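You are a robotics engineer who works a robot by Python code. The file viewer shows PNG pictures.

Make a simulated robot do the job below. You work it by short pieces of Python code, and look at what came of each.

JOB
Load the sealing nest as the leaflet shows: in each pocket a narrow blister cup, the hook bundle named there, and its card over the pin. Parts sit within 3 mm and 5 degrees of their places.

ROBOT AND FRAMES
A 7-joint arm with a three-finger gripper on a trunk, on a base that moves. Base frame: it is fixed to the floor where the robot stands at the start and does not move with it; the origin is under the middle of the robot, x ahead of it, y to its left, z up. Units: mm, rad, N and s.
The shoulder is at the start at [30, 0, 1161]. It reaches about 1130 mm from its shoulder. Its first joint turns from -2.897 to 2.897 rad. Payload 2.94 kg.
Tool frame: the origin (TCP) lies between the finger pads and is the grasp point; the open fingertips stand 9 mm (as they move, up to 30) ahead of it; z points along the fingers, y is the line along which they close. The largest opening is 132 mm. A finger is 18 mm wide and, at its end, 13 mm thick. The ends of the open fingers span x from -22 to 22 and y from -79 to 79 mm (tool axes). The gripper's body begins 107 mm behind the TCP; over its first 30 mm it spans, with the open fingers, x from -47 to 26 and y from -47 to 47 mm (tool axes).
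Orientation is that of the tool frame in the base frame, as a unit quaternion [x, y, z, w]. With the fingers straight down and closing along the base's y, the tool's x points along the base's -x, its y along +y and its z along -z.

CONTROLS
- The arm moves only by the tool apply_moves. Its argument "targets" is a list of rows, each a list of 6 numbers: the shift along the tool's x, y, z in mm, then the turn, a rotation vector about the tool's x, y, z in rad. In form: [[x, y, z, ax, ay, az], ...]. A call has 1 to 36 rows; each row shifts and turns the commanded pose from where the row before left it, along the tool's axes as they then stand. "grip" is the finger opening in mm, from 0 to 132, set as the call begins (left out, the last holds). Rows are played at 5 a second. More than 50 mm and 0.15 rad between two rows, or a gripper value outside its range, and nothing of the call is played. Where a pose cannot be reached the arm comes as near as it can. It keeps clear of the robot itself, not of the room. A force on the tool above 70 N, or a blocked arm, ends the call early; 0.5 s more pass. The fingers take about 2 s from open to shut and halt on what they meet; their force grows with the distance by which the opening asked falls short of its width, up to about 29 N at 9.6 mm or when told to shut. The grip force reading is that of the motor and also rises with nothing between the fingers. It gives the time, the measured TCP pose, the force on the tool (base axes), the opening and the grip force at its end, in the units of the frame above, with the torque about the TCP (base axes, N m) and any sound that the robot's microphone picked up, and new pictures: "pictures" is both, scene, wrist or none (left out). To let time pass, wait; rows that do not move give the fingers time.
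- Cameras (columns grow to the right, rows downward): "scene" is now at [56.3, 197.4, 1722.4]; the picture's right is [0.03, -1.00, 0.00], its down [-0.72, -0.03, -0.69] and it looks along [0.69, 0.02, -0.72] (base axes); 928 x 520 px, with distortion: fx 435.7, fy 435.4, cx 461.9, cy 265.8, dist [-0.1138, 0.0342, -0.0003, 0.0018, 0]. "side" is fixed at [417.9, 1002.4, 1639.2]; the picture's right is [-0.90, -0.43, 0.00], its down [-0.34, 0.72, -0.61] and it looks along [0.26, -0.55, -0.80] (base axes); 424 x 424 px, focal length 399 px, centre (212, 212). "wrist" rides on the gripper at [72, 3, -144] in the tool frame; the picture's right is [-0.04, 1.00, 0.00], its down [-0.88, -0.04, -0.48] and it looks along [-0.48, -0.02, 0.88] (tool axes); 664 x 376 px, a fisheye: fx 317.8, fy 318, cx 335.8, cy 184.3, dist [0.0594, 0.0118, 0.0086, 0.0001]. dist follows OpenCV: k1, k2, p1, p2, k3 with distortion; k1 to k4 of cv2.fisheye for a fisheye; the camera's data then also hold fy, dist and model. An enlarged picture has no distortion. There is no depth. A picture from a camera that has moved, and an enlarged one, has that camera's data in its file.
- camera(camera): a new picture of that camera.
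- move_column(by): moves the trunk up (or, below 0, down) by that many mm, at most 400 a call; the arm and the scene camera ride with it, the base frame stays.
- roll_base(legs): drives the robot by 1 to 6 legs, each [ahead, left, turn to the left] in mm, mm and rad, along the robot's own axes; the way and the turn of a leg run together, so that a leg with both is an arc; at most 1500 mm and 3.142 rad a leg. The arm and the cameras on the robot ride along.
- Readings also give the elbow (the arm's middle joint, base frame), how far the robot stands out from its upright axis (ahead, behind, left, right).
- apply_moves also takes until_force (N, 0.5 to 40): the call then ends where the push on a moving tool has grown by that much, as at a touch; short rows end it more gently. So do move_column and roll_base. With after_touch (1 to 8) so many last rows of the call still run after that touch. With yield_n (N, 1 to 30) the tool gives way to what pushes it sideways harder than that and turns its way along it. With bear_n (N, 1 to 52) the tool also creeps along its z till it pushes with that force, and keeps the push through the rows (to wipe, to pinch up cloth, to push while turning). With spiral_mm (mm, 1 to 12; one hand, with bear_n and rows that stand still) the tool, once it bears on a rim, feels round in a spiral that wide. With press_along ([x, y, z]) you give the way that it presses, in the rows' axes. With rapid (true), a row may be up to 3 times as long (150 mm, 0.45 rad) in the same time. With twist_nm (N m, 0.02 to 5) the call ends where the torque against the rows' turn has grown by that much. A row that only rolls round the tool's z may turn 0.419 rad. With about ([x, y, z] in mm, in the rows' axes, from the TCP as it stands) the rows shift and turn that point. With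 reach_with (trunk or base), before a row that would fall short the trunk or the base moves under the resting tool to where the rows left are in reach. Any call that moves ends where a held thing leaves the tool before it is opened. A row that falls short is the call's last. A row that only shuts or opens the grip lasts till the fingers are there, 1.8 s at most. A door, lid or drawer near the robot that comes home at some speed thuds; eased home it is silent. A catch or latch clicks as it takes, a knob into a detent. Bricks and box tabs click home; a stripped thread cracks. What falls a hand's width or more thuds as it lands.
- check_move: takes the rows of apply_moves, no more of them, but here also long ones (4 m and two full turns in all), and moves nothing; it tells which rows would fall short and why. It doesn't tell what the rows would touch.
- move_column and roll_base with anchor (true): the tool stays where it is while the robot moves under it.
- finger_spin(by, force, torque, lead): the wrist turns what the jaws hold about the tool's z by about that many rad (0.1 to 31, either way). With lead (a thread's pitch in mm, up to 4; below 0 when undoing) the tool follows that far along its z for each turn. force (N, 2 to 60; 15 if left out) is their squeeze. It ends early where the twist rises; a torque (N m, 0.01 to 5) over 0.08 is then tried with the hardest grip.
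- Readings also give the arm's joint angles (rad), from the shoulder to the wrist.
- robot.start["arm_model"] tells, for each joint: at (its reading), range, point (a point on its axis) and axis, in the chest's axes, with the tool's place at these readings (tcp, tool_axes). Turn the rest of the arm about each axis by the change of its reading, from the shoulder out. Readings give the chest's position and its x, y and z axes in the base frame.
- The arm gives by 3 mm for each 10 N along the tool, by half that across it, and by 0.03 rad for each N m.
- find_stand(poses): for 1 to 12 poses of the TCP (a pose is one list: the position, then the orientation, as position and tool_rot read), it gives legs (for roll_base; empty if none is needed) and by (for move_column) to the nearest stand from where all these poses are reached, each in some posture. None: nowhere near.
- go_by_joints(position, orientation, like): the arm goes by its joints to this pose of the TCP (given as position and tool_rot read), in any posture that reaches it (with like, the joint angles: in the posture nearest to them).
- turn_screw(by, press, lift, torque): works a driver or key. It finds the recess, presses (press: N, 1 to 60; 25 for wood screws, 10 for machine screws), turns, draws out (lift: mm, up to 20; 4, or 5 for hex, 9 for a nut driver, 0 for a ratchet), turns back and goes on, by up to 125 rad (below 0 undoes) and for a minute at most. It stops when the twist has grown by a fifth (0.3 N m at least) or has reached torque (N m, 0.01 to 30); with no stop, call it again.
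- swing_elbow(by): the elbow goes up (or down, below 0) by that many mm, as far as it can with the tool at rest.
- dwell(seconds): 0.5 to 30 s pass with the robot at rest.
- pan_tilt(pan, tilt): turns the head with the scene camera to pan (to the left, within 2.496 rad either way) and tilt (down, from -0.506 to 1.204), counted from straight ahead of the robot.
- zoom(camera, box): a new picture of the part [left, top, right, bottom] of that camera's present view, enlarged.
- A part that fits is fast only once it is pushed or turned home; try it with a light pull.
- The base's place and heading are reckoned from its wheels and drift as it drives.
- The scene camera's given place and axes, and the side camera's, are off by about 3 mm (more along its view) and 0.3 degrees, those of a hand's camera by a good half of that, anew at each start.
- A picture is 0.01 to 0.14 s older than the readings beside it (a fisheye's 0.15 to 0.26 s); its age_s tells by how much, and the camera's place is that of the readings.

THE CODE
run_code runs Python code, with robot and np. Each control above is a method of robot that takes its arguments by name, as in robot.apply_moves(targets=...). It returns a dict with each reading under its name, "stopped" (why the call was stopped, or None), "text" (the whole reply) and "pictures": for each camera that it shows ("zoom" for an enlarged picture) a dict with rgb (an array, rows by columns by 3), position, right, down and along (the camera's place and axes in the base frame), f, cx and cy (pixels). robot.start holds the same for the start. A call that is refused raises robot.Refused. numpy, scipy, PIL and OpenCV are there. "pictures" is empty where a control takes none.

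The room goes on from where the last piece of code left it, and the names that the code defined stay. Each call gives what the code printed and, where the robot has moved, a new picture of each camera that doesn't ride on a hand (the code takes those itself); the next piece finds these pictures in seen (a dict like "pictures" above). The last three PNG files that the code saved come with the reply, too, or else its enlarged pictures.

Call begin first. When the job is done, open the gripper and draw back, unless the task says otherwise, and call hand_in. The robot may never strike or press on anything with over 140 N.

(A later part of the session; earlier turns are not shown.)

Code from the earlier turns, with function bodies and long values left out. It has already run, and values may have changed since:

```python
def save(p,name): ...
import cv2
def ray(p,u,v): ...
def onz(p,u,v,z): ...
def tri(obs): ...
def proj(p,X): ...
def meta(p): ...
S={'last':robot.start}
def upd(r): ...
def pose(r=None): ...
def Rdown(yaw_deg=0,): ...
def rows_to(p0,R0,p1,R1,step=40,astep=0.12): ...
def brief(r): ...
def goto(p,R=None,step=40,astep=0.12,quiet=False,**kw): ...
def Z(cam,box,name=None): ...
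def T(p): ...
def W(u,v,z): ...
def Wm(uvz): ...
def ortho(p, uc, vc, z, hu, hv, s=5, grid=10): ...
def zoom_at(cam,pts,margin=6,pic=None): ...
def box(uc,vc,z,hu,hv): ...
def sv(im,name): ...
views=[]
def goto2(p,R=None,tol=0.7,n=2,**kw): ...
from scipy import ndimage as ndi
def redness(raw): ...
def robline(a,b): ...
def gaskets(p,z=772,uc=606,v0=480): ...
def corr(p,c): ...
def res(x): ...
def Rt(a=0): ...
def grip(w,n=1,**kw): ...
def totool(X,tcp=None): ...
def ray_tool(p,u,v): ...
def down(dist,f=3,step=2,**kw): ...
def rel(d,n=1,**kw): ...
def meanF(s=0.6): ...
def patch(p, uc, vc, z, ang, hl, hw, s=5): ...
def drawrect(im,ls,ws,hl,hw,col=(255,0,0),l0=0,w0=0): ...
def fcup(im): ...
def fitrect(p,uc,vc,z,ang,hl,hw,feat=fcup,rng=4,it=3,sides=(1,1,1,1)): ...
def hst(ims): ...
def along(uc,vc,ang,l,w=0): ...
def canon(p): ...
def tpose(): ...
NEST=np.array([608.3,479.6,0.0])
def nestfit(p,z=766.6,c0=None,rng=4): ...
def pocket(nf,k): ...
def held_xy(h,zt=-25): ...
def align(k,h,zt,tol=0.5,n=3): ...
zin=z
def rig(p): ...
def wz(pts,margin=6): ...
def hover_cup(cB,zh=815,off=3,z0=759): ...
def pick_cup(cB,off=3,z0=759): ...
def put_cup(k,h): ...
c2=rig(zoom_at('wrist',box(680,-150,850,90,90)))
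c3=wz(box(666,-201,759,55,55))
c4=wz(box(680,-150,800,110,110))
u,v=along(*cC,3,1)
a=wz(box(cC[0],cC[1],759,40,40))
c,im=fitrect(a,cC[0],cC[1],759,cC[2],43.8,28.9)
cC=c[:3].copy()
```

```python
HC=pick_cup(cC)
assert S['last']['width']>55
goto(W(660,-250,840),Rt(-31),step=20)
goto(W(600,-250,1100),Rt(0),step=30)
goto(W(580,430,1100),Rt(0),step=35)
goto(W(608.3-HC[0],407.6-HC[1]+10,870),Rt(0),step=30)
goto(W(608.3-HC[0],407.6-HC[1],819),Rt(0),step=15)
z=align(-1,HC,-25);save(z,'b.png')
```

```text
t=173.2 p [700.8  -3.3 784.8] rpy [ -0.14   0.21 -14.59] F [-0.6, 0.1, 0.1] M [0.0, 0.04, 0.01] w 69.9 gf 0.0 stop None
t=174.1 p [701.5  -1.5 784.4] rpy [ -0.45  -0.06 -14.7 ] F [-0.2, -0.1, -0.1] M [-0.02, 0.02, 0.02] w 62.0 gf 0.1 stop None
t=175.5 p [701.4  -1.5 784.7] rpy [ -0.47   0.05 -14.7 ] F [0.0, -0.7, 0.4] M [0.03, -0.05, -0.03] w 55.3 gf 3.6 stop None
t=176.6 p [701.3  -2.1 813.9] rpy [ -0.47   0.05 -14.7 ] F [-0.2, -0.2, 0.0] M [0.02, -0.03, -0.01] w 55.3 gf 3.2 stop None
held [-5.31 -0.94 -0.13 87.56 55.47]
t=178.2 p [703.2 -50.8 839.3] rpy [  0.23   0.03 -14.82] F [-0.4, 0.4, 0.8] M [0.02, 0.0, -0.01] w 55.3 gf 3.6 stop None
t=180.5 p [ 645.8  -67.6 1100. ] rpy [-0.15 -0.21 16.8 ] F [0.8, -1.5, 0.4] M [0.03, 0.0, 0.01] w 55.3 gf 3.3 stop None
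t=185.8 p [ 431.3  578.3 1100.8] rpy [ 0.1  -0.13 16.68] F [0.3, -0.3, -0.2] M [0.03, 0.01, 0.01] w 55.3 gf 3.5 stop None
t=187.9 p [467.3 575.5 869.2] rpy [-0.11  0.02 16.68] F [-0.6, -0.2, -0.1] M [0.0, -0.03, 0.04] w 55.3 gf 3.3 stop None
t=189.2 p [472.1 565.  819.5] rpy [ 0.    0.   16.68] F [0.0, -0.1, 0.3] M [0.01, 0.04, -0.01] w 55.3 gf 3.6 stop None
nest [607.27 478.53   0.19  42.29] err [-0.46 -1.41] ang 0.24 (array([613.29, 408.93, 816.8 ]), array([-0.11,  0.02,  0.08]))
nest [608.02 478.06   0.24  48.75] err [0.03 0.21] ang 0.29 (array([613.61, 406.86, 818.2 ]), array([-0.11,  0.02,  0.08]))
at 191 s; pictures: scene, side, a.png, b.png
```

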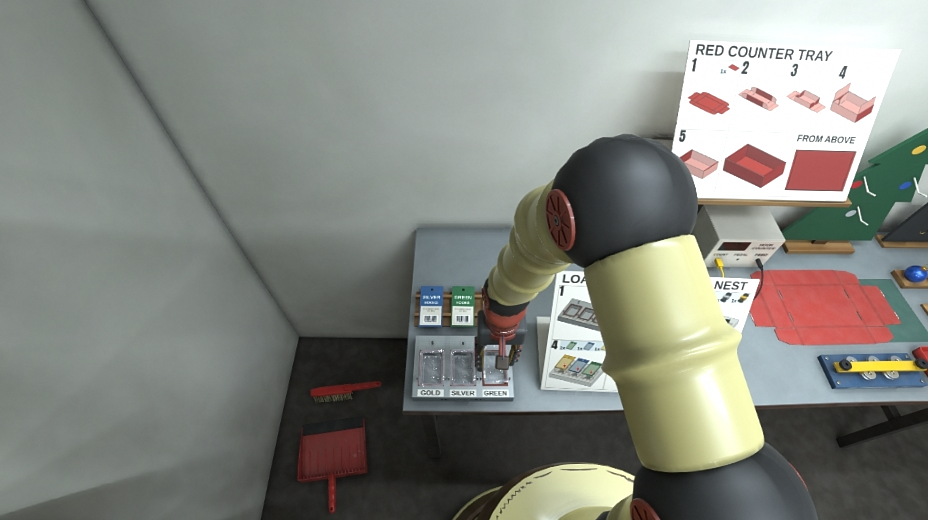

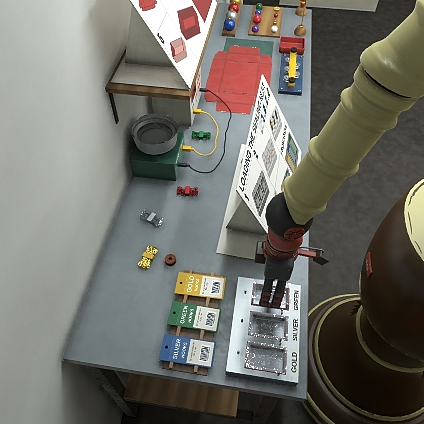

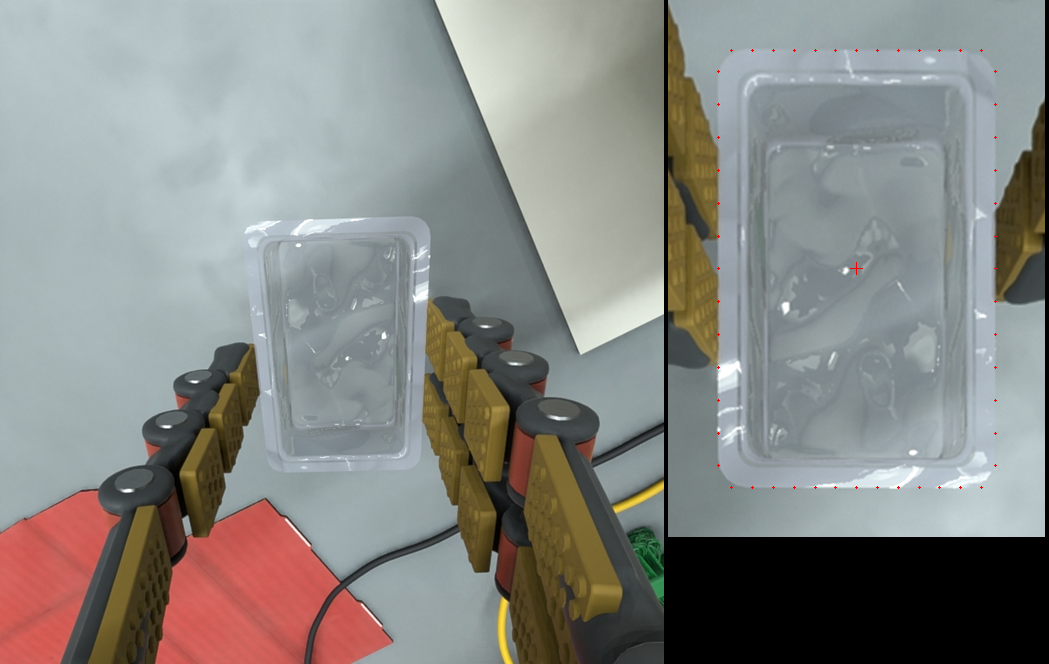

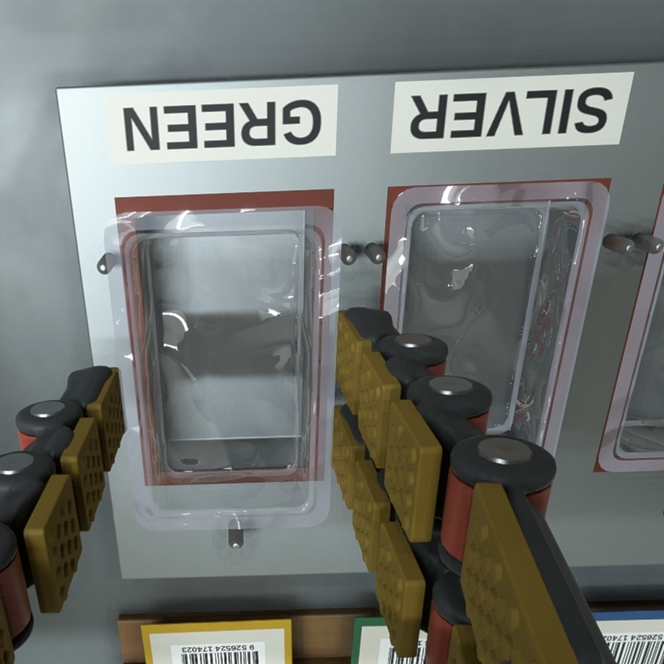

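```python
down(pose()[0][2]-798.8,3,1.5)
upd(robot.dwell(seconds=0.5))
z=wz(box(NEST[0],NEST[1]-72*0.6,770,48,70));nf=nestfit(z);e=pocket(nf,-1)-held_xy(HC)[:2];print('err',e,tpose())
save(z,'a.png')
assert np.abs(e).max()<2.2 and pose()[0][2]<802
grip(61,3)
rel([0,0,60],3)
def inspect(name='b.png',zp=767):
    goto(W(650,480,880),Rt(0),grip=120)
    upd(robot.dwell(seconds=0.5))
    z=wz(box(615,480,767,60,104));nf=nestfit(z);print(nf)
    sv(patch(z,nf[0]+8,nf[1],zp,nf[2],72,115,5)[0],name);return z,nf
goto(W(640,470,880),Rt(0))
zi,nf=inspect()
```

```text
t=193.7 p [470.8 564.4 799.7] rpy [-0.11  0.02 16.68] F [-0.2, 0.4, -0.4] M [0.02, -0.01, 0.0] w 55.3 gf 3.0 stop None
err [0.38 1.53] (array([612.35, 406.5 , 799.9 ]), array([-0.11,  0.02,  0.08]))
t=195.3 p [471.2 566.4 799.4] rpy [-0.11  0.02 16.68] F [-1.0, 0.0, 0.2] M [-0.01, 0.0, -0.03] w 60.2 gf 0.1 stop None
t=197.2 p [480.3 632.6 879.6] rpy [-0.1   0.13 16.55] F [-0.1, -0.1, 0.6] M [0.03, -0.01, 0.01] w 60.2 gf 0.0 stop None
t=199.1 p [485.9 645.3 880. ] rpy [ 0.24  0.08 16.44] F [0.5, 0.0, -0.1] M [-0.02, -0.02, 0.0] w 119.9 gf 0.0 stop None
[608.4  478.3    0.    46.33]
at 200 s; pictures: scene, side, a.png, b.png
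```

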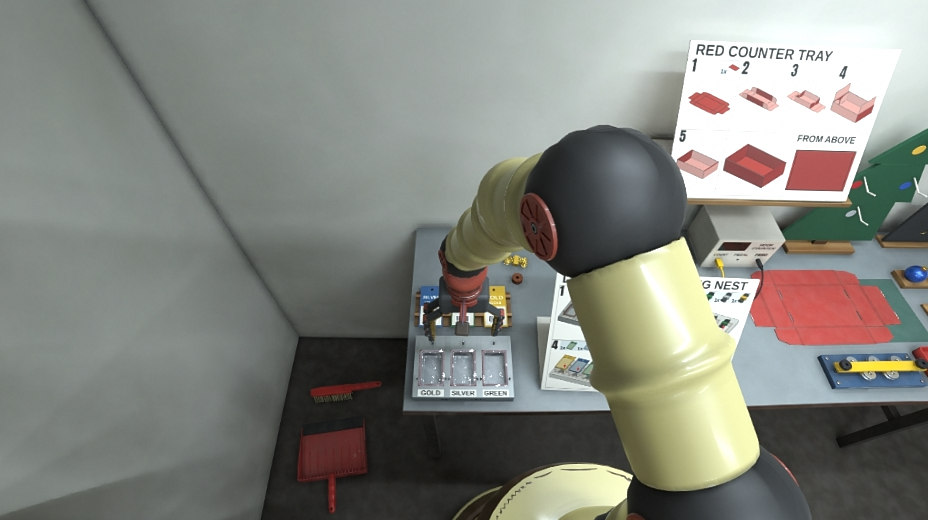

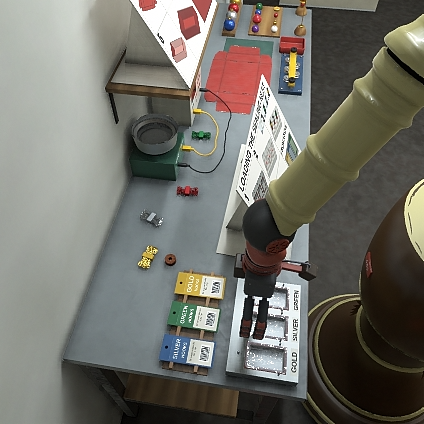

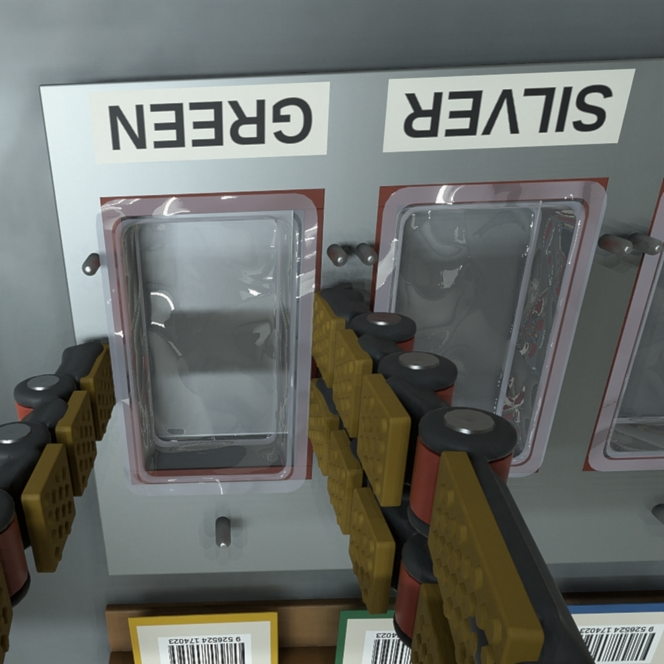

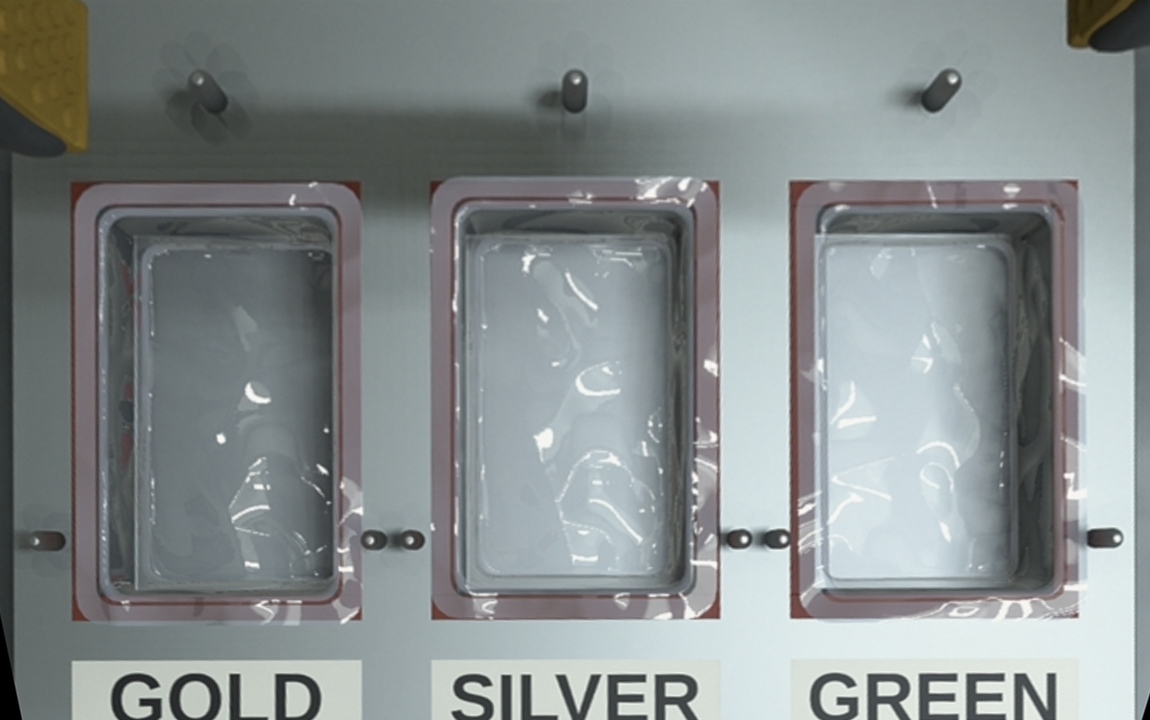

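```python
NEST=np.array([608.1,479.2,0.1])
goto(W(800,470,880),Rt(0),grip=70)
goto(W(915,440,850),Rt(-90))
upd(robot.dwell(seconds=0.5))
g1=wz(box(925,343,748,40,45))
goto(W(925,343,830),Rt(-98),step=25)
upd(robot.dwell(seconds=0.5))
g2=wz(box(925,343,748,40,45))
sv(hst([g1['rgb'],g2['rgb']]),'a.png')
sv(hst([ortho(g1,925,343,754,35,45,7,5)[0],ortho(g2,925,343,754,35,45,7,5)[0]]),'b.png')
```

```text
t=200.9 p [633.8 680.7 880.1] rpy [ 0.02  0.11 16.55] F [-0.1, 0.2, 0.6] M [0.02, -0.05, 0.03] w 70.0 gf 0.1 stop None
t=204.2 p [750.  682.5 850.2] rpy [ -0.05   0.25 -73.49] F [-1.0, 0.5, 0.7] M [0.0, 0.01, 0.01] w 70.0 gf 0.0 stop None
t=206.1 p [789.  593.1 830.7] rpy [  0.1    0.24 -81.24] F [-0.4, -0.5, -0.4] M [-0.01, -0.04, 0.03] w 70.0 gf 0.1 stop None
at 207 s; pictures: scene, side, a.png, b.png
```

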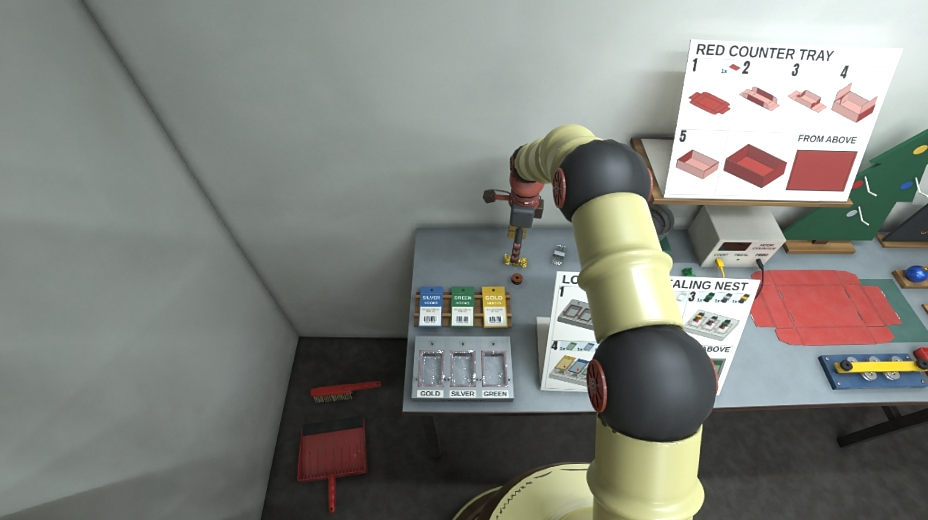

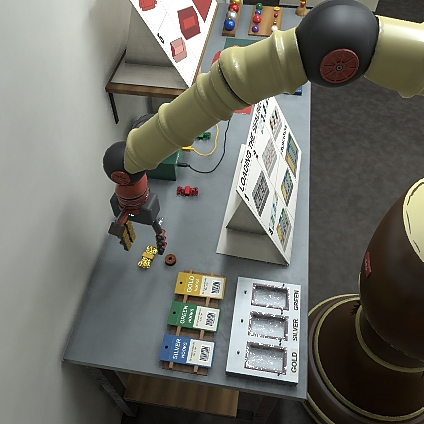

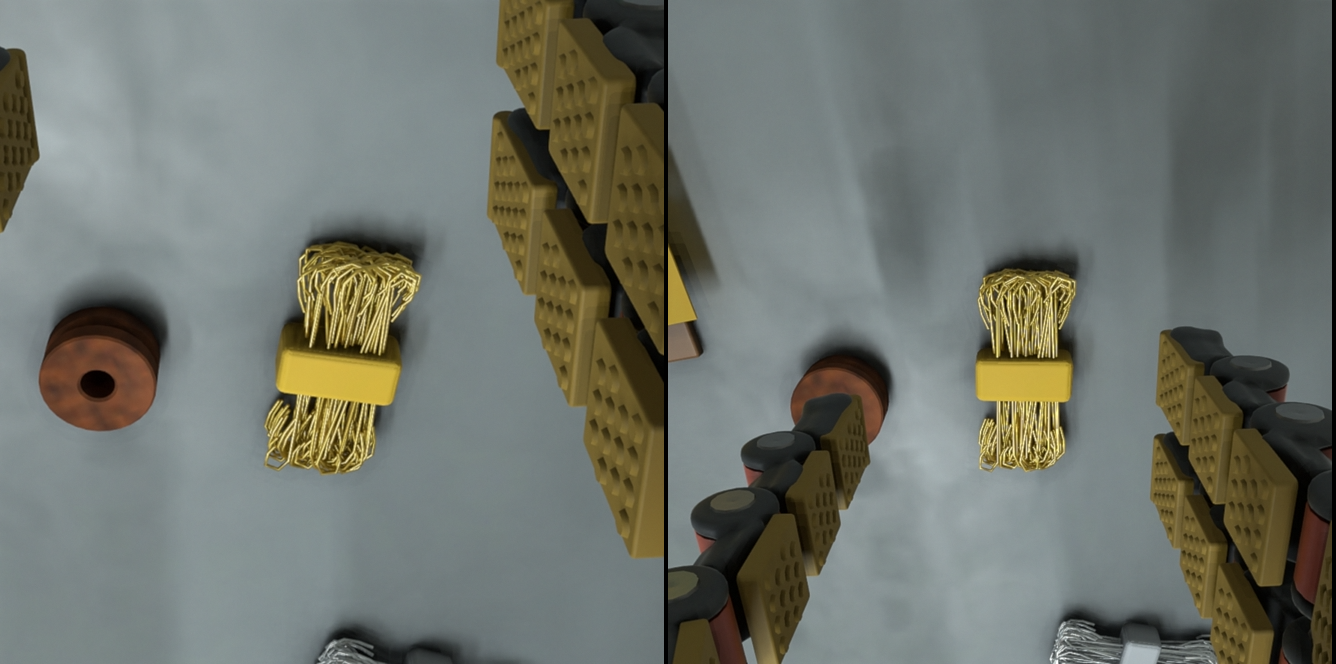

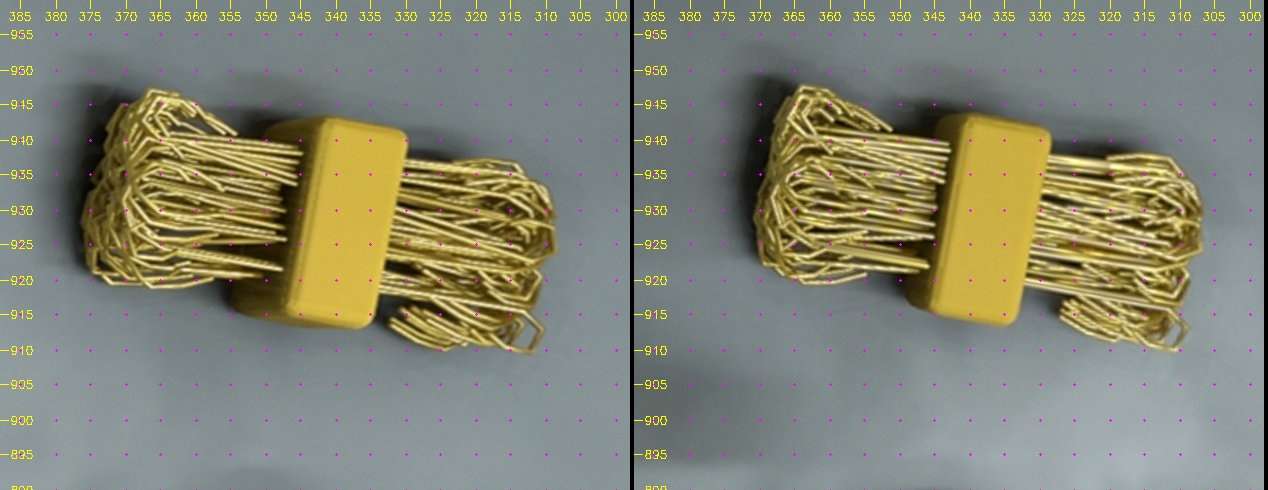

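```python
bG=np.array([928.6,336.5,-98.5])
u,v=along(*bG,0,1)
goto2(W(u,v,795),Rt(bG[2]),grip=20,step=15,n=1)
upd(robot.dwell(seconds=0.5))
g3=wz(box(928,337,748,30,40));save(g3,'a.png')
r=down(20,2.5,0.8);print(meanF(),tpose());zt1=pose()[0][2]
rel([0,0,6])
grip(44,2)
r=down(24,2.5,0.8);print(meanF(),tpose());zt2=pose()[0][2]
g4=wz(box(928,337,748,30,40));save(g4,'b.png')
rel([0,0,4])
```

```text
t=208.1 p [794.7 588.4 795. ] rpy [  0.15  -0.17 -81.89] F [0.7, -0.3, -0.2] M [0.0, 0.01, -0.01] w 19.7 gf 0.0 stop None
t=212.8 p [793.8 588.1 783.2] rpy [  0.15  -0.17 -81.89] F [-1.1, -0.3, 0.3] M [-0.01, 0.0, -0.01] w 19.7 gf 0.0 stop stopped in row 18: the force on the tool changed by as much as was asked; the commanded pose now lies on the row's line, as far along as the tool got
[ 0.6  1.1 -0.4] (array([928.73, 336.81, 783.2 ]), array([  0.15,  -0.17, -98.49]))
t=215.2 p [794.2 587.9 789.9] rpy [  0.01   0.16 -81.89] F [0.3, 0.6, -0.2] M [0.0, -0.03, -0.01] w 43.6 gf 0.1 stop None
t=220.8 p [793.8 588.  769.6] rpy [  0.     0.   -81.89] F [0.4, -0.5, 0.9] M [-0.05, -0.01, -0.02] w 43.6 gf 0.1 stop stopped in row 25: the force on the tool changed by as much as was asked; the commanded pose now lies on the row's line, as far along as the tool got
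[ 1.  -0.2  1.5] (array([928.63, 336.84, 769.5 ]), array([  0.  ,   0.  , -98.49]))
at 222 s; pictures: scene, side, a.png, b.png
```

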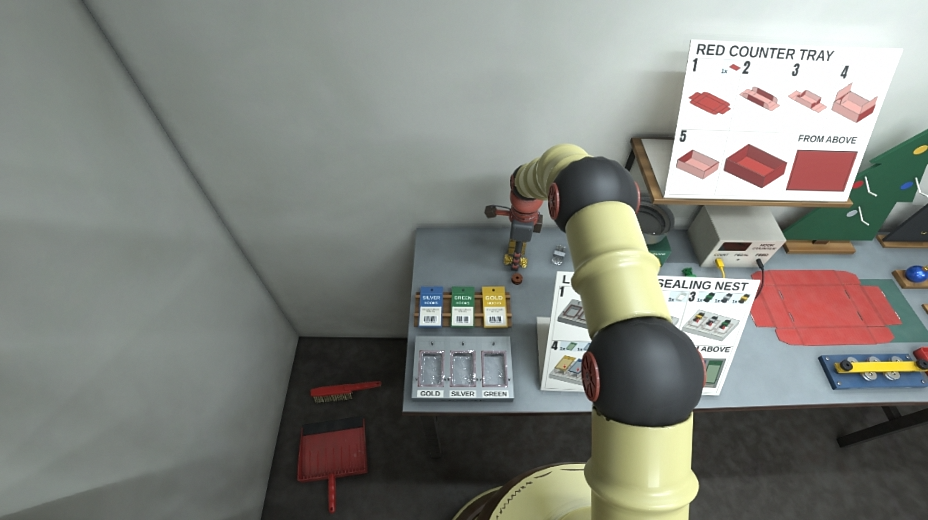

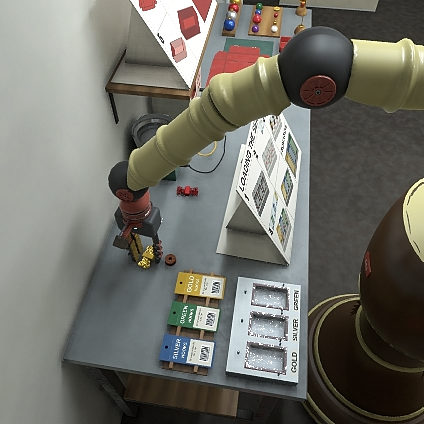

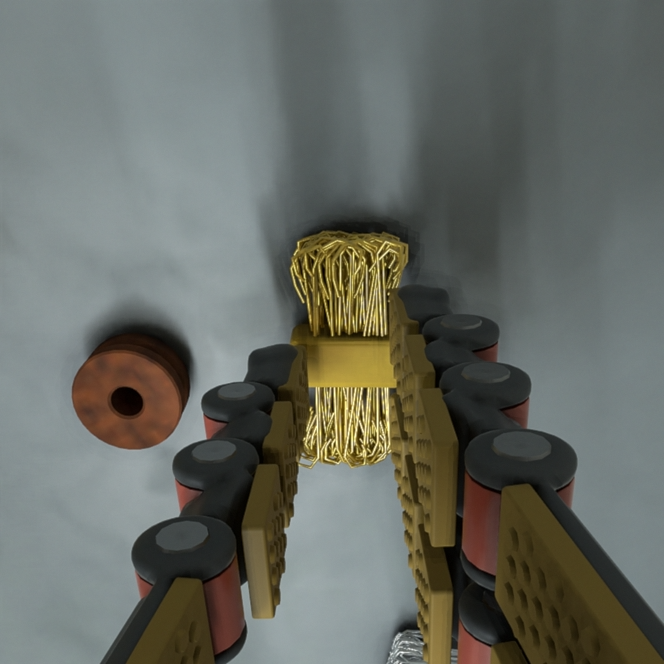

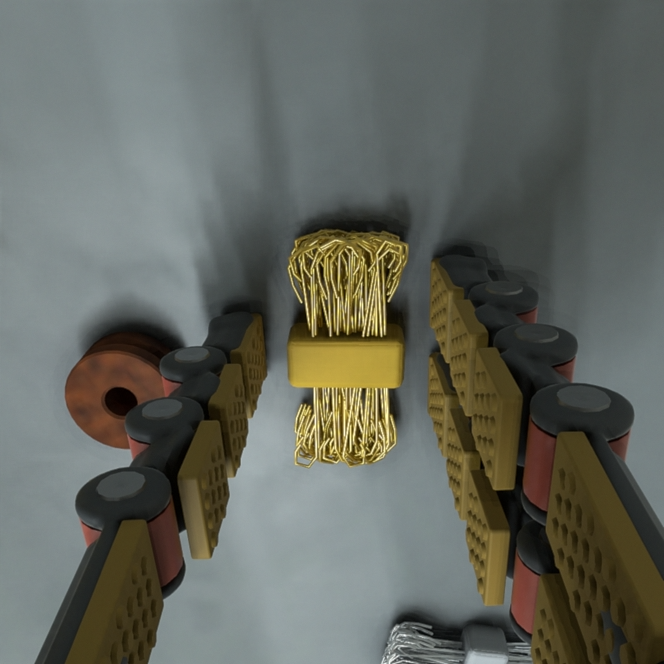

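```python
print(tpose())
rel([0,0,777.5-pose()[0][2]]);print(tpose())
grip(33,2);grip(25.5,4)
rel([0,0,30],3);brief(S['last'])
upd(robot.dwell(seconds=0.5))
p=T(pose()[0])
h1=wz(box(p[0],p[1],p[2]-28,35,35))
im,ls,ws=patch(canon(h1),0,0,-24.3,0,40,28,8)
sv(hst([h1['rgb'],drawrect(im,ls,ws,6,14,w0=-1)]),'a.png')
```

```text
(array([929.17, 335.84, 773.2 ]), array([  0.01,   0.16, -98.49]))
(array([928.05, 335.24, 778.5 ]), array([  0.01,   0.16, -98.49]))
t=223.5 p [795.1 588.2 778.3] rpy [  0.     0.   -81.89] F [0.8, 1.0, 0.4] M [0.0, -0.02, 0.0] w 32.7 gf 0.1 stop None
t=225.1 p [795.3 588.  778.5] rpy [ -0.16   0.01 -81.89] F [-0.2, -0.5, 0.4] M [0.0, -0.02, -0.01] w 30.2 gf 10.9 stop None
t=226.2 p [794.4 587.4 808.4] rpy [ -0.16   0.01 -81.89] F [0.8, 0.3, 0.6] M [0.0, 0.04, 0.02] w 30.2 gf 10.9 stop None
at 227 s; pictures: scene, side, a.png
```

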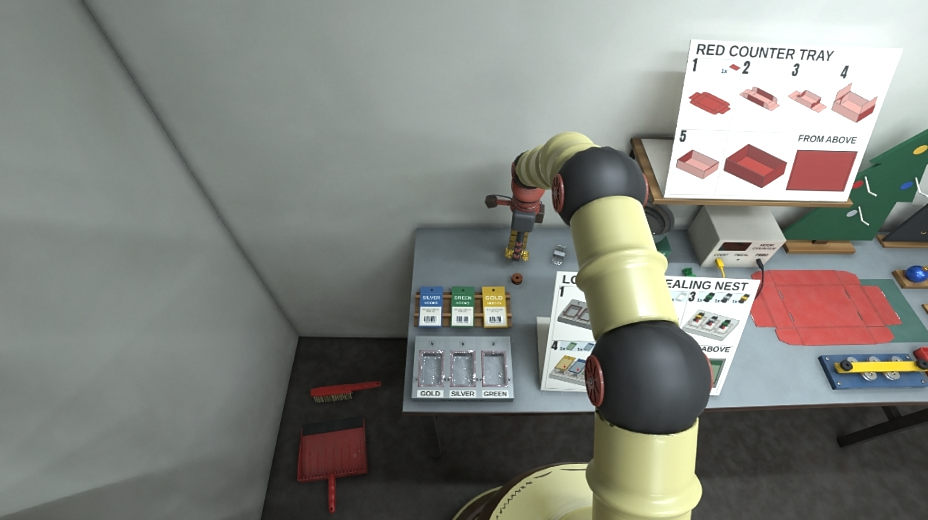

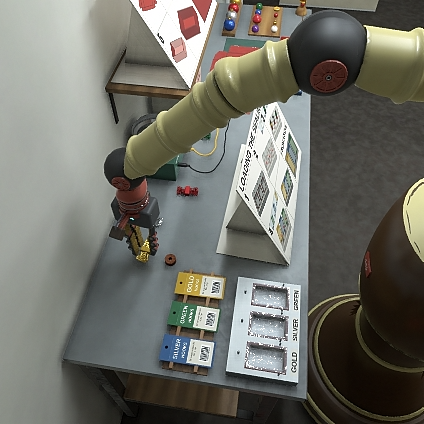

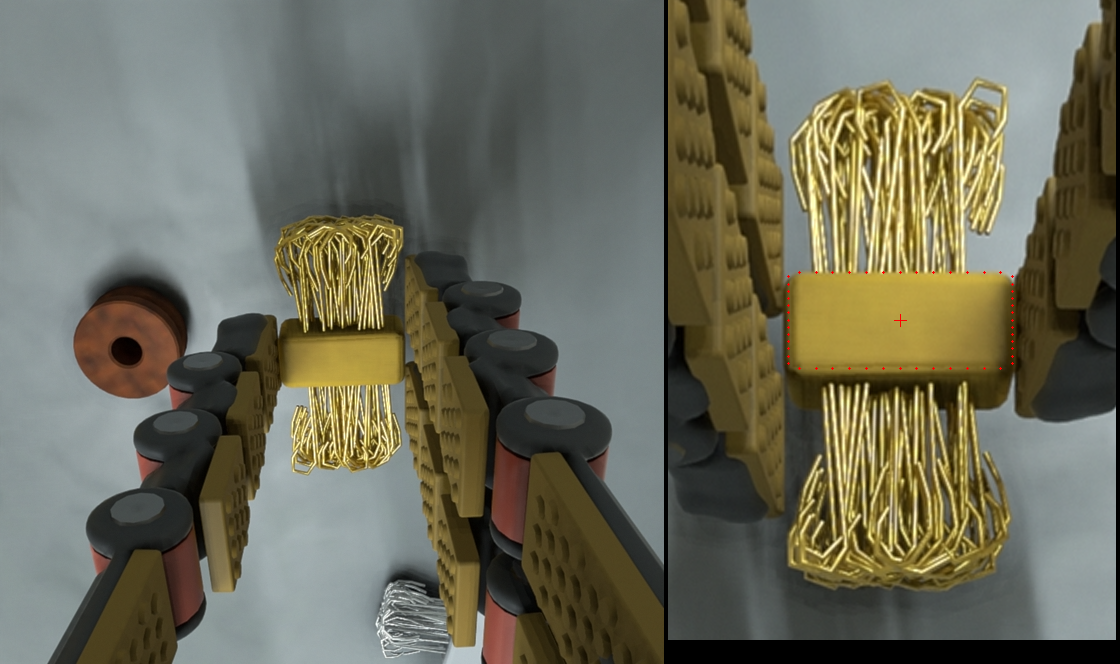

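```python
pref=rig(views[1]);nfr=nestfit(pref);print('ref',nfr)
def hp(im):
    g=im.astype(np.float32).mean(2);g=np.log(g+10);return ndi.gaussian_filter(g,1.2)-ndi.gaussian_filter(g,12)
def lpatch(p,c,z=766.6):
    u,v=along(c[0],c[1],c[2],-59,0);return patch(p,u,v,z,c[2],14,112,5)
refim,rls,rws=lpatch(pref,nfr);REF=hp(refim)
def labelfit(p,z=766.6,c0=None,show=False):
    c=np.array(NEST if c0 is None else c0[:3],float)
    for it in range(2):
        im,ls,ws=lpatch(p,c,z);H=hp(im);A=[];B=[];Q=[]
        for w0 in np.arange(-88,89,8.):
            if abs(abs(w0)-36)<17: continue
            j=int((ws[0]-w0)*5);tpl=REF[35:105,j-35:j+35]
            if tpl.std()<0.15: continue
            j0=max(0,j-35-32);srch=H[:,j0:j+35+32]
            if im[35:105,j-35:j+35].max(2).min()==0: continue
            m=cv2.matchTemplate(srch,tpl,cv2.TM_CCOEFF_NORMED);y,x=np.unravel_index(m.argmax(),m.shape)
            if m.max()<0.8 or y in(0,m.shape[0]-1) or x in (0,m.shape[1]-1): continue
            sy=0.5*(m[y-1,x]-m[y+1,x])/(m[y-1,x]-2*m[y,x]+m[y+1,x]);sx=0.5*(m[y,x-1]-m[y,x+1])/(m[y,x-1]-2*m[y,x]+m[y,x+1])
            A.append(w0);B.append([-(y+sy-35)/5,-(x+sx+j0-(j-35))/5])
        A=np.array(A);B=np.array(B)
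        if len(A)<3: return None
        pl=np.polyfit(A,B[:,0],1);pw=np.polyfit(A,B[:,1],1)
        da=-pl[0];dl=pl[1];wcam=T(p['position'])[1]-c[1];dw=np.polyval(pw,wcam)
        u,v=along(c[0],c[1],c[2],dl,dw+59*da);c=np.array([u,v,c[2]+np.degrees(da)])
    return np.r_[c,len(A),pw[0]*100]
for p in [rig(views[0]),rig(views[6]),rig(views[9]),rig(zin),z,zi]: print(nestfit(p),labelfit(p))
HB=np.array([0,-1.0,0.])
goto(W(900,400,860),Rt(-80),step=25)
goto(W(612,551,860),Rt(0),step=25)
goto(W(608.1-HB[0],551.2-HB[1],812),Rt(0),step=15)
upd(robot.dwell(seconds=0.5))
z=wz(box(600,530,770,55,75));save(z,'a.png');print(nestfit(z),labelfit(z),held_xy(HB,-24.5))
```

```text
ref [607.32 479.5    0.1  188.02]
[609.4  479.1    0.1  167.79] [609.14 479.05   0.04  15.     0.53]
[609.89 479.93   0.03 176.18] [609.78 479.77  -0.03  15.     0.45]
[609.4  479.5    0.1  213.59] [609.39 479.44   0.18  15.     0.06]
[609.67 479.99   0.25  87.18] [609.7  479.87   0.12  10.    -0.05]
[607.2  479.1    0.1   47.79] [607.5  479.03   0.09  10.     0.39]
[608.4  478.3    0.1   46.49] [608.37 478.24   0.13  15.     0.04]
t=228.6 p [747.  641.5 860.8] rpy [  0.18  -0.29 -63.85] F [-0.4, 0.0, 0.2] M [0.01, 0.0, 0.02] w 30.2 gf 11.4 stop None
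t=231.9 p [427.6 700.5 860.2] rpy [ 0.37  0.18 16.91] F [0.1, -0.4, 0.1] M [-0.01, 0.0, -0.04] w 30.2 gf 10.8 stop None
t=234.1 p [428.4 703.  812. ] rpy [-0.36 -0.06 16.44] F [-0.6, -0.7, -1.0] M [-0.06, 0.0, -0.03] w 30.2 gf 11.1 stop None
[609.2  478.3    0.1   41.64] [609.23 478.16   0.1   10.     0.09] [611.31 550.19 787.61]
at 235 s; pictures: scene, side, a.png
```

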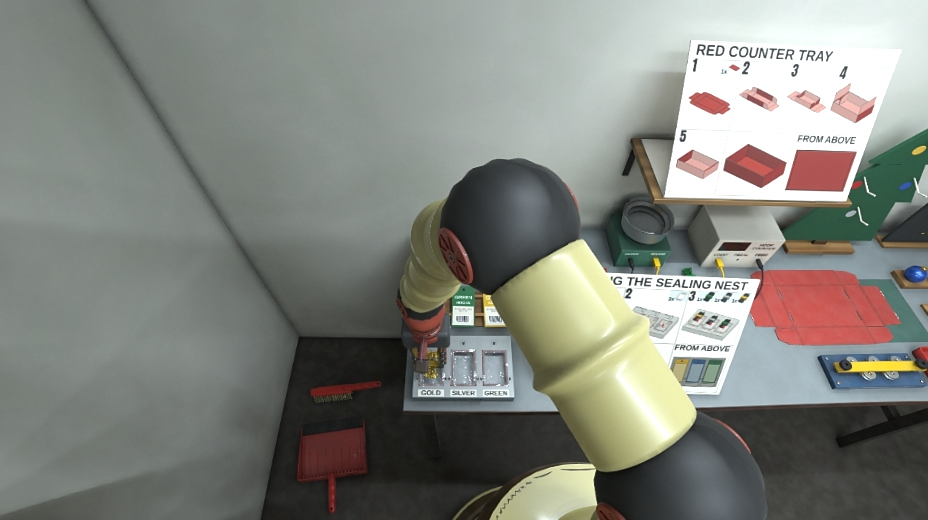

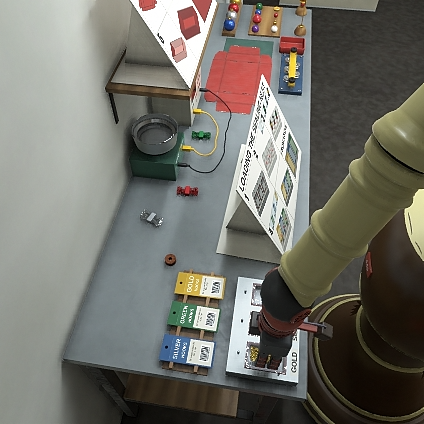

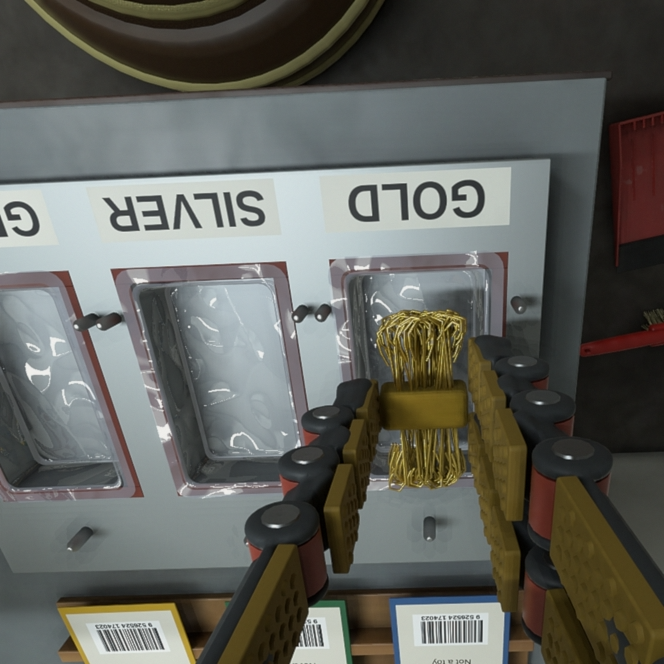

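```python
def measure(k,h,zt,l0=0):
    upd(robot.dwell(seconds=0.5))
    z=wz(box(NEST[0]-8,NEST[1]+72*k*0.6,770,55,70));nf=labelfit(z)
    if nf is None: print('label fit failed');nf=nestfit(z)
    tg=np.array(along(nf[0],nf[1],nf[2],l0,72*k))
    e=tg-held_xy(h,zt)[:2];ea=nf[2]-(tpose()[1][2]+h[2])
    print('nest',nf,'err',e,'ang %.2f'%ea,*tpose())
    return z,nf,e,ea
def align(k,h,zt,tol=0.5,n=3,l0=0,atol=0.6):
    for i in range(n+1):
        z,nf,e,ea=measure(k,h,zt,l0)
        if (np.abs(e).max()<tol and abs(ea)<atol) or i==n: break
        R=pose()[1];d=R.inv().apply(W(e[0],e[1],0));rv=R.inv().apply([0,0,np.radians(ea if abs(ea)>0.3 else 0)])
        upd(robot.apply_moves(targets=[[float(x) for x in np.r_[d,rv]]]))
    return z,e
align(1,HB,-24.5,tol=1.0,n=1)
r=down(16,2.5,1.0);print(meanF())
rel([0,0,1.2])
z,e=align(1,HB,-24.5);save(z,'a.png')
```

```text
nest [609.24 478.19   0.1   11.     0.08] err [-2.2 -0. ] ang 0.26 [611.29 551.34 812.1 ] [-0.36 -0.06 -0.16]
nest [608.32 478.74   0.09  11.    -0.67] err [-0.82  0.18] ang 0.26 [609.   551.71 811.  ] [-0.36 -0.06 -0.16]
t=239.5 p [425.4 701.2 800.4] rpy [-0.36 -0.06 16.44] F [0.5, 0.3, 0.1] M [0.0, -0.04, -0.01] w 30.2 gf 10.9 stop stopped in row 15: the force on the tool changed by as much as was asked; the commanded pose now lies on the row's line, as far along as the tool got
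[-1.  -0.8 -0.5]
nest [609.03 478.88   0.1   11.    -0.57] err [-0.47 -0.2 ] ang 0.26 [609.36 552.23 800.9 ] [-0.36 -0.06 -0.16]
at 241 s; pictures: scene, side, a.png
```

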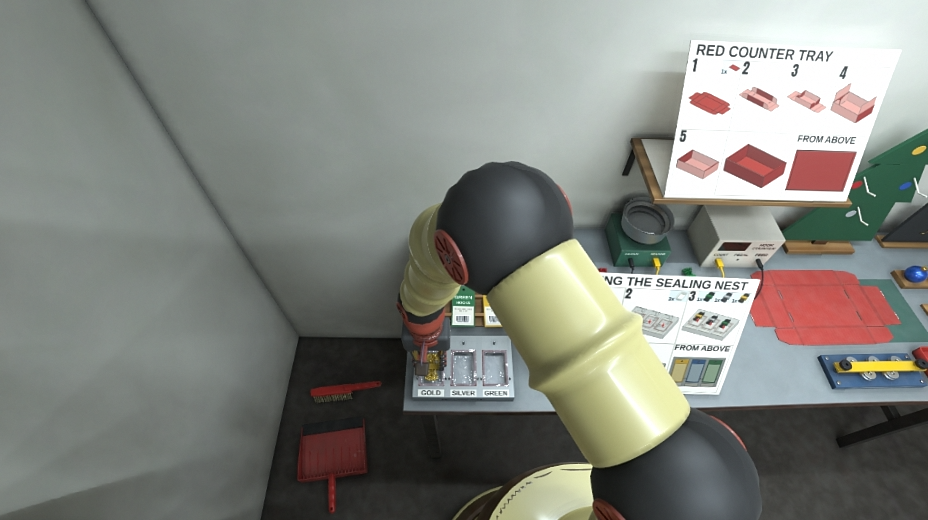

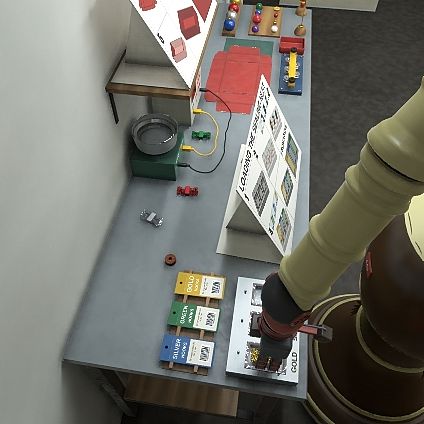

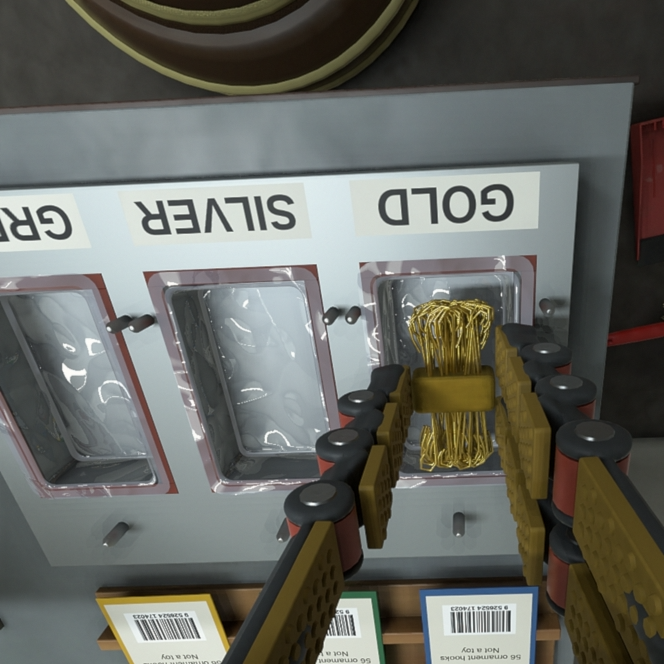

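```python
grip(37,4)
rel([0,0,40],3)
def check_bundle(k,name='a.png'):
    goto(W(660,479.2+72*k+(8 if k<0 else 0),850),Rt(0),grip=70)
    upd(robot.dwell(seconds=0.5))
    z=wz(box(600,479+72*k*0.7,767,52,60));nf=labelfit(z);print(nf)
    pc=pocket(nf,k)
    im,ls,ws=patch(z,pc[0],pc[1],762.5,nf[2],48,34,8)
    im2,_,_=patch(z,pc[0],pc[1],767,nf[2],48,34,8)
    sv(hst([drawrect(im,ls,ws,6,14),drawrect(im2,ls,ws,43.7,28.7)]),name);return z
zb=check_bundle(1)
```

```text
t=242.4 p [426.2 704.5 800.5] rpy [-0.34  0.05 16.44] F [-0.3, 0.7, -0.2] M [0.01, -0.02, 0.0] w 36.6 gf 0.0 stop None
t=244.6 p [475.5 715.5 852.4] rpy [ 0.    0.   16.55] F [-0.1, -0.1, 0.5] M [-0.03, -0.02, -0.01] w 69.7 gf 0.1 stop None
[608.43 478.87   0.27  10.     0.3 ]
at 245 s; pictures: scene, side, a.png
```

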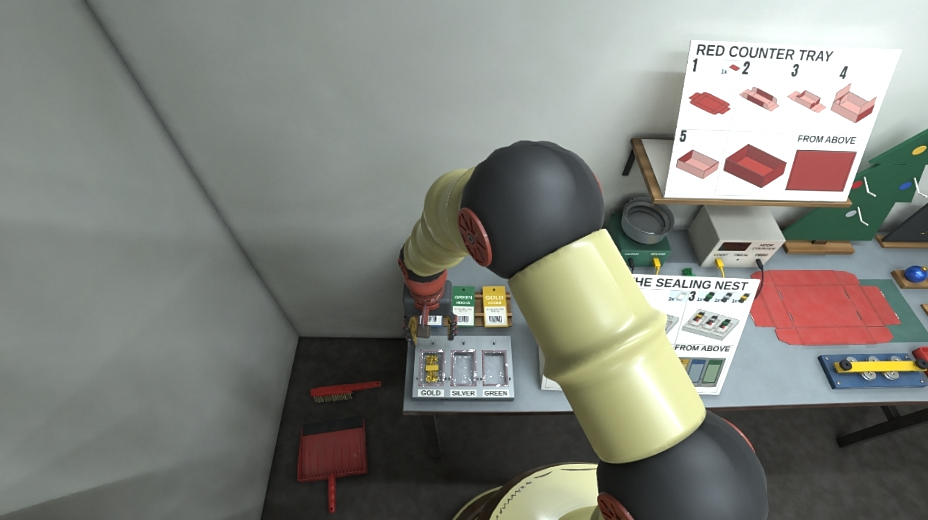

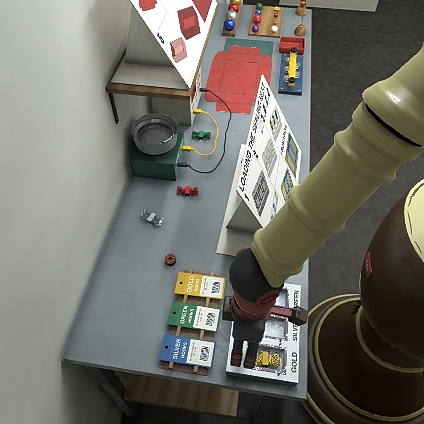

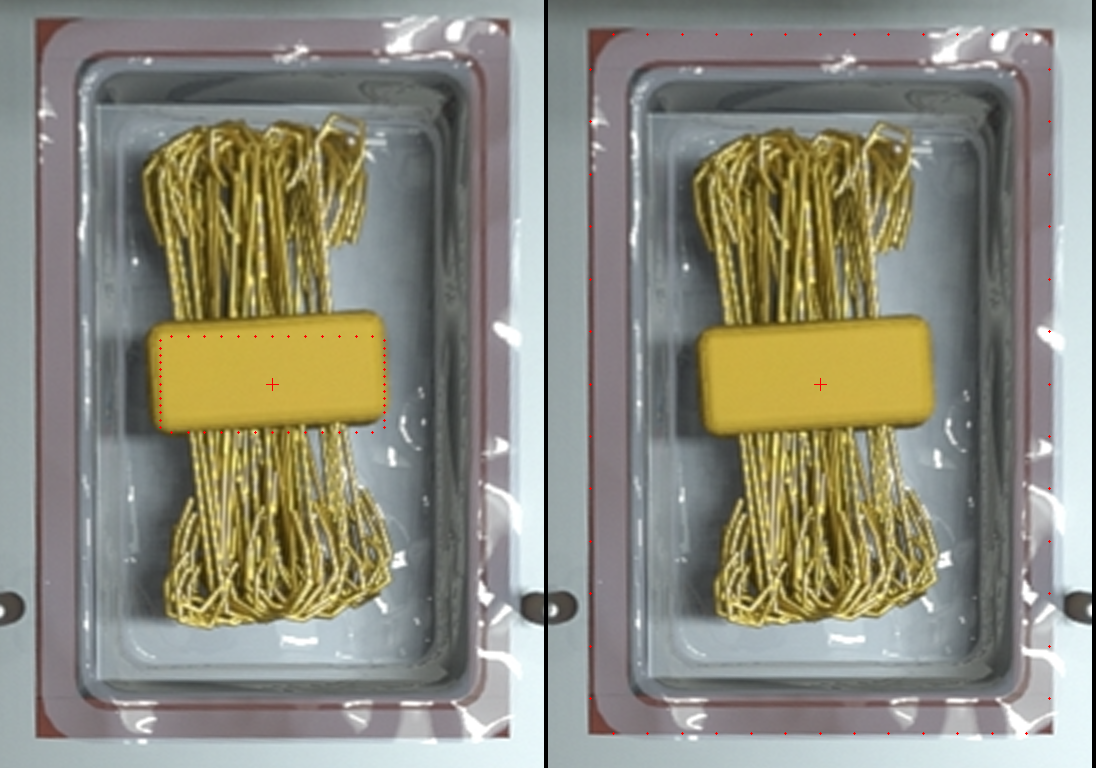

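```python
goto(W(850,460,870),Rt(0),grip=46)
goto(W(920,300,860),Rt(-15))
goto(W(945,222,820),Rt(-18),step=25)
upd(robot.dwell(seconds=0.5))
s1=wz(box(945,220,748,40,40))
sv(hst([s1['rgb'],ortho(s1,945,220,753,40,35,8,5)[0]]),'a.png')
```

```text
t=246.8 p [681.2 685.  868.7] rpy [ 0.03  0.23 16.44] F [0.3, -0.5, -0.3] M [0.02, -0.02, -0.01] w 45.6 gf 0.0 stop None
t=248.6 p [797.7 552.3 858.9] rpy [ 0.23 -0.12  1.72] F [1.1, 0.2, -0.1] M [-0.04, 0.03, 0.0] w 45.6 gf 0.0 stop None
t=250.2 p [843.4 480.1 819.6] rpy [ 0.23 -0.11 -1.26] F [-0.4, -0.7, -1.2] M [0.0, 0.04, 0.02] w 45.6 gf 0.0 stop None
at 251 s; pictures: scene, side, a.png
```

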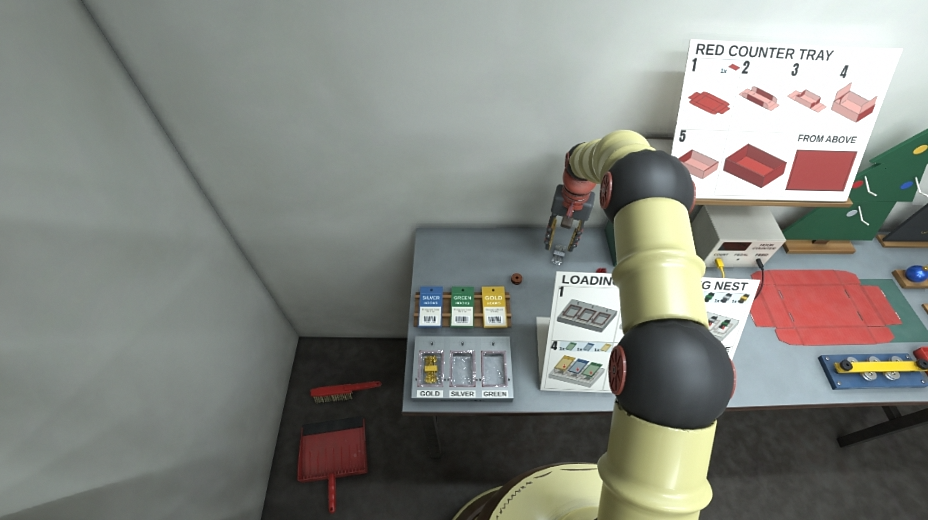

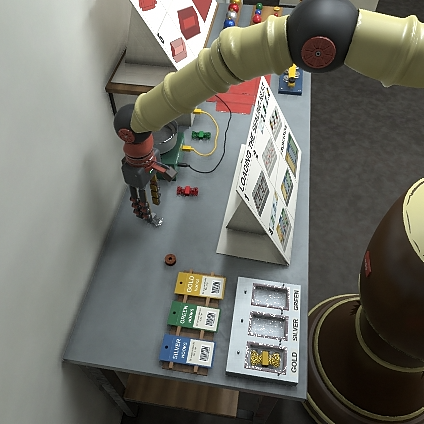

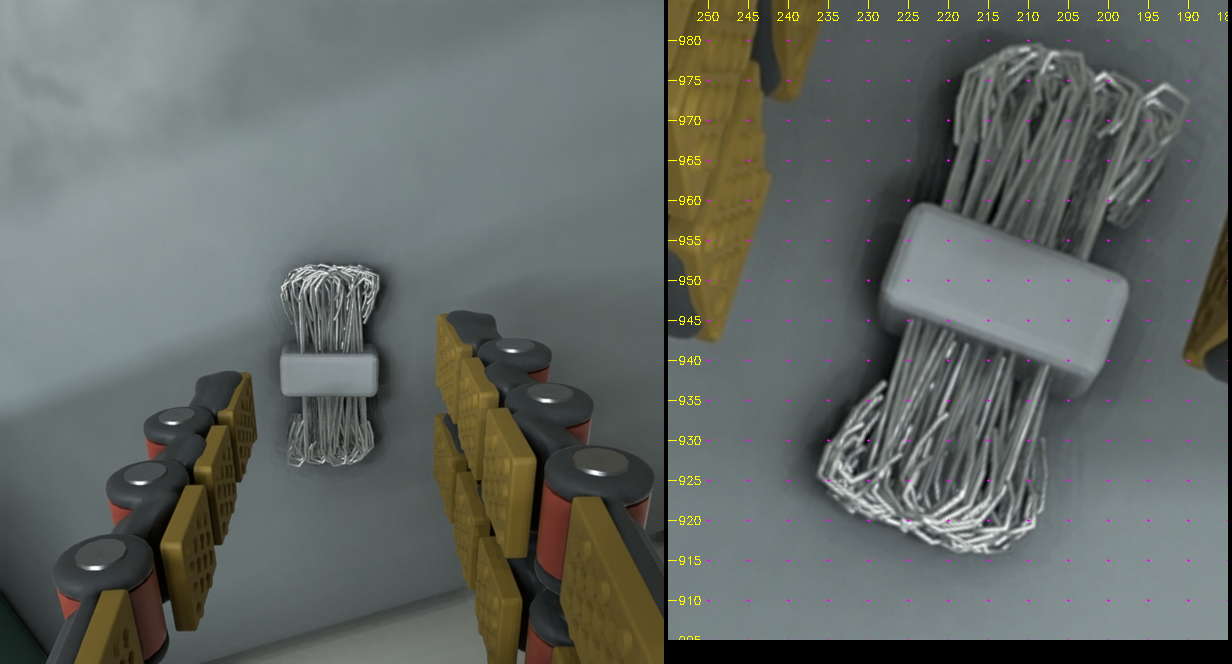

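```python
bS=np.array([949.3,212.5,-19.6])
u,v=along(*bS,0,1)
goto(W(u,v,800),Rt(bS[2]),step=15)
goto2(W(u,v,778),Rt(bS[2]),step=6,until_force=4,n=1,tol=1.2)
upd(robot.dwell(seconds=0.5))
p=T(pose()[0]);print(tpose())
h0=wz(box(p[0],p[1],p[2]-28,35,35))
im0,ls,ws=patch(canon(h0),0,0,-24.5,0,40,28,8)
sv(hst([h0['rgb'],drawrect(im0,ls,ws,6,14,w0=-1)]),'a.png')
```

```text
t=251.7 p [848.  476.  800.9] rpy [-0.34 -0.12 -2.86] F [-0.1, -1.0, -0.2] M [0.02, -0.02, -0.01] w 45.6 gf 0.1 stop None
t=253.8 p [849.2 475.  777.2] rpy [ 0.23 -0.22 -2.75] F [-0.3, -0.2, -1.2] M [-0.01, 0.01, 0.0] w 45.6 gf 0.0 stop None
(array([949.39, 212.53, 777.  ]), array([  0.12,  -0.23, -19.35]))
at 254 s; pictures: scene, side, a.png
```

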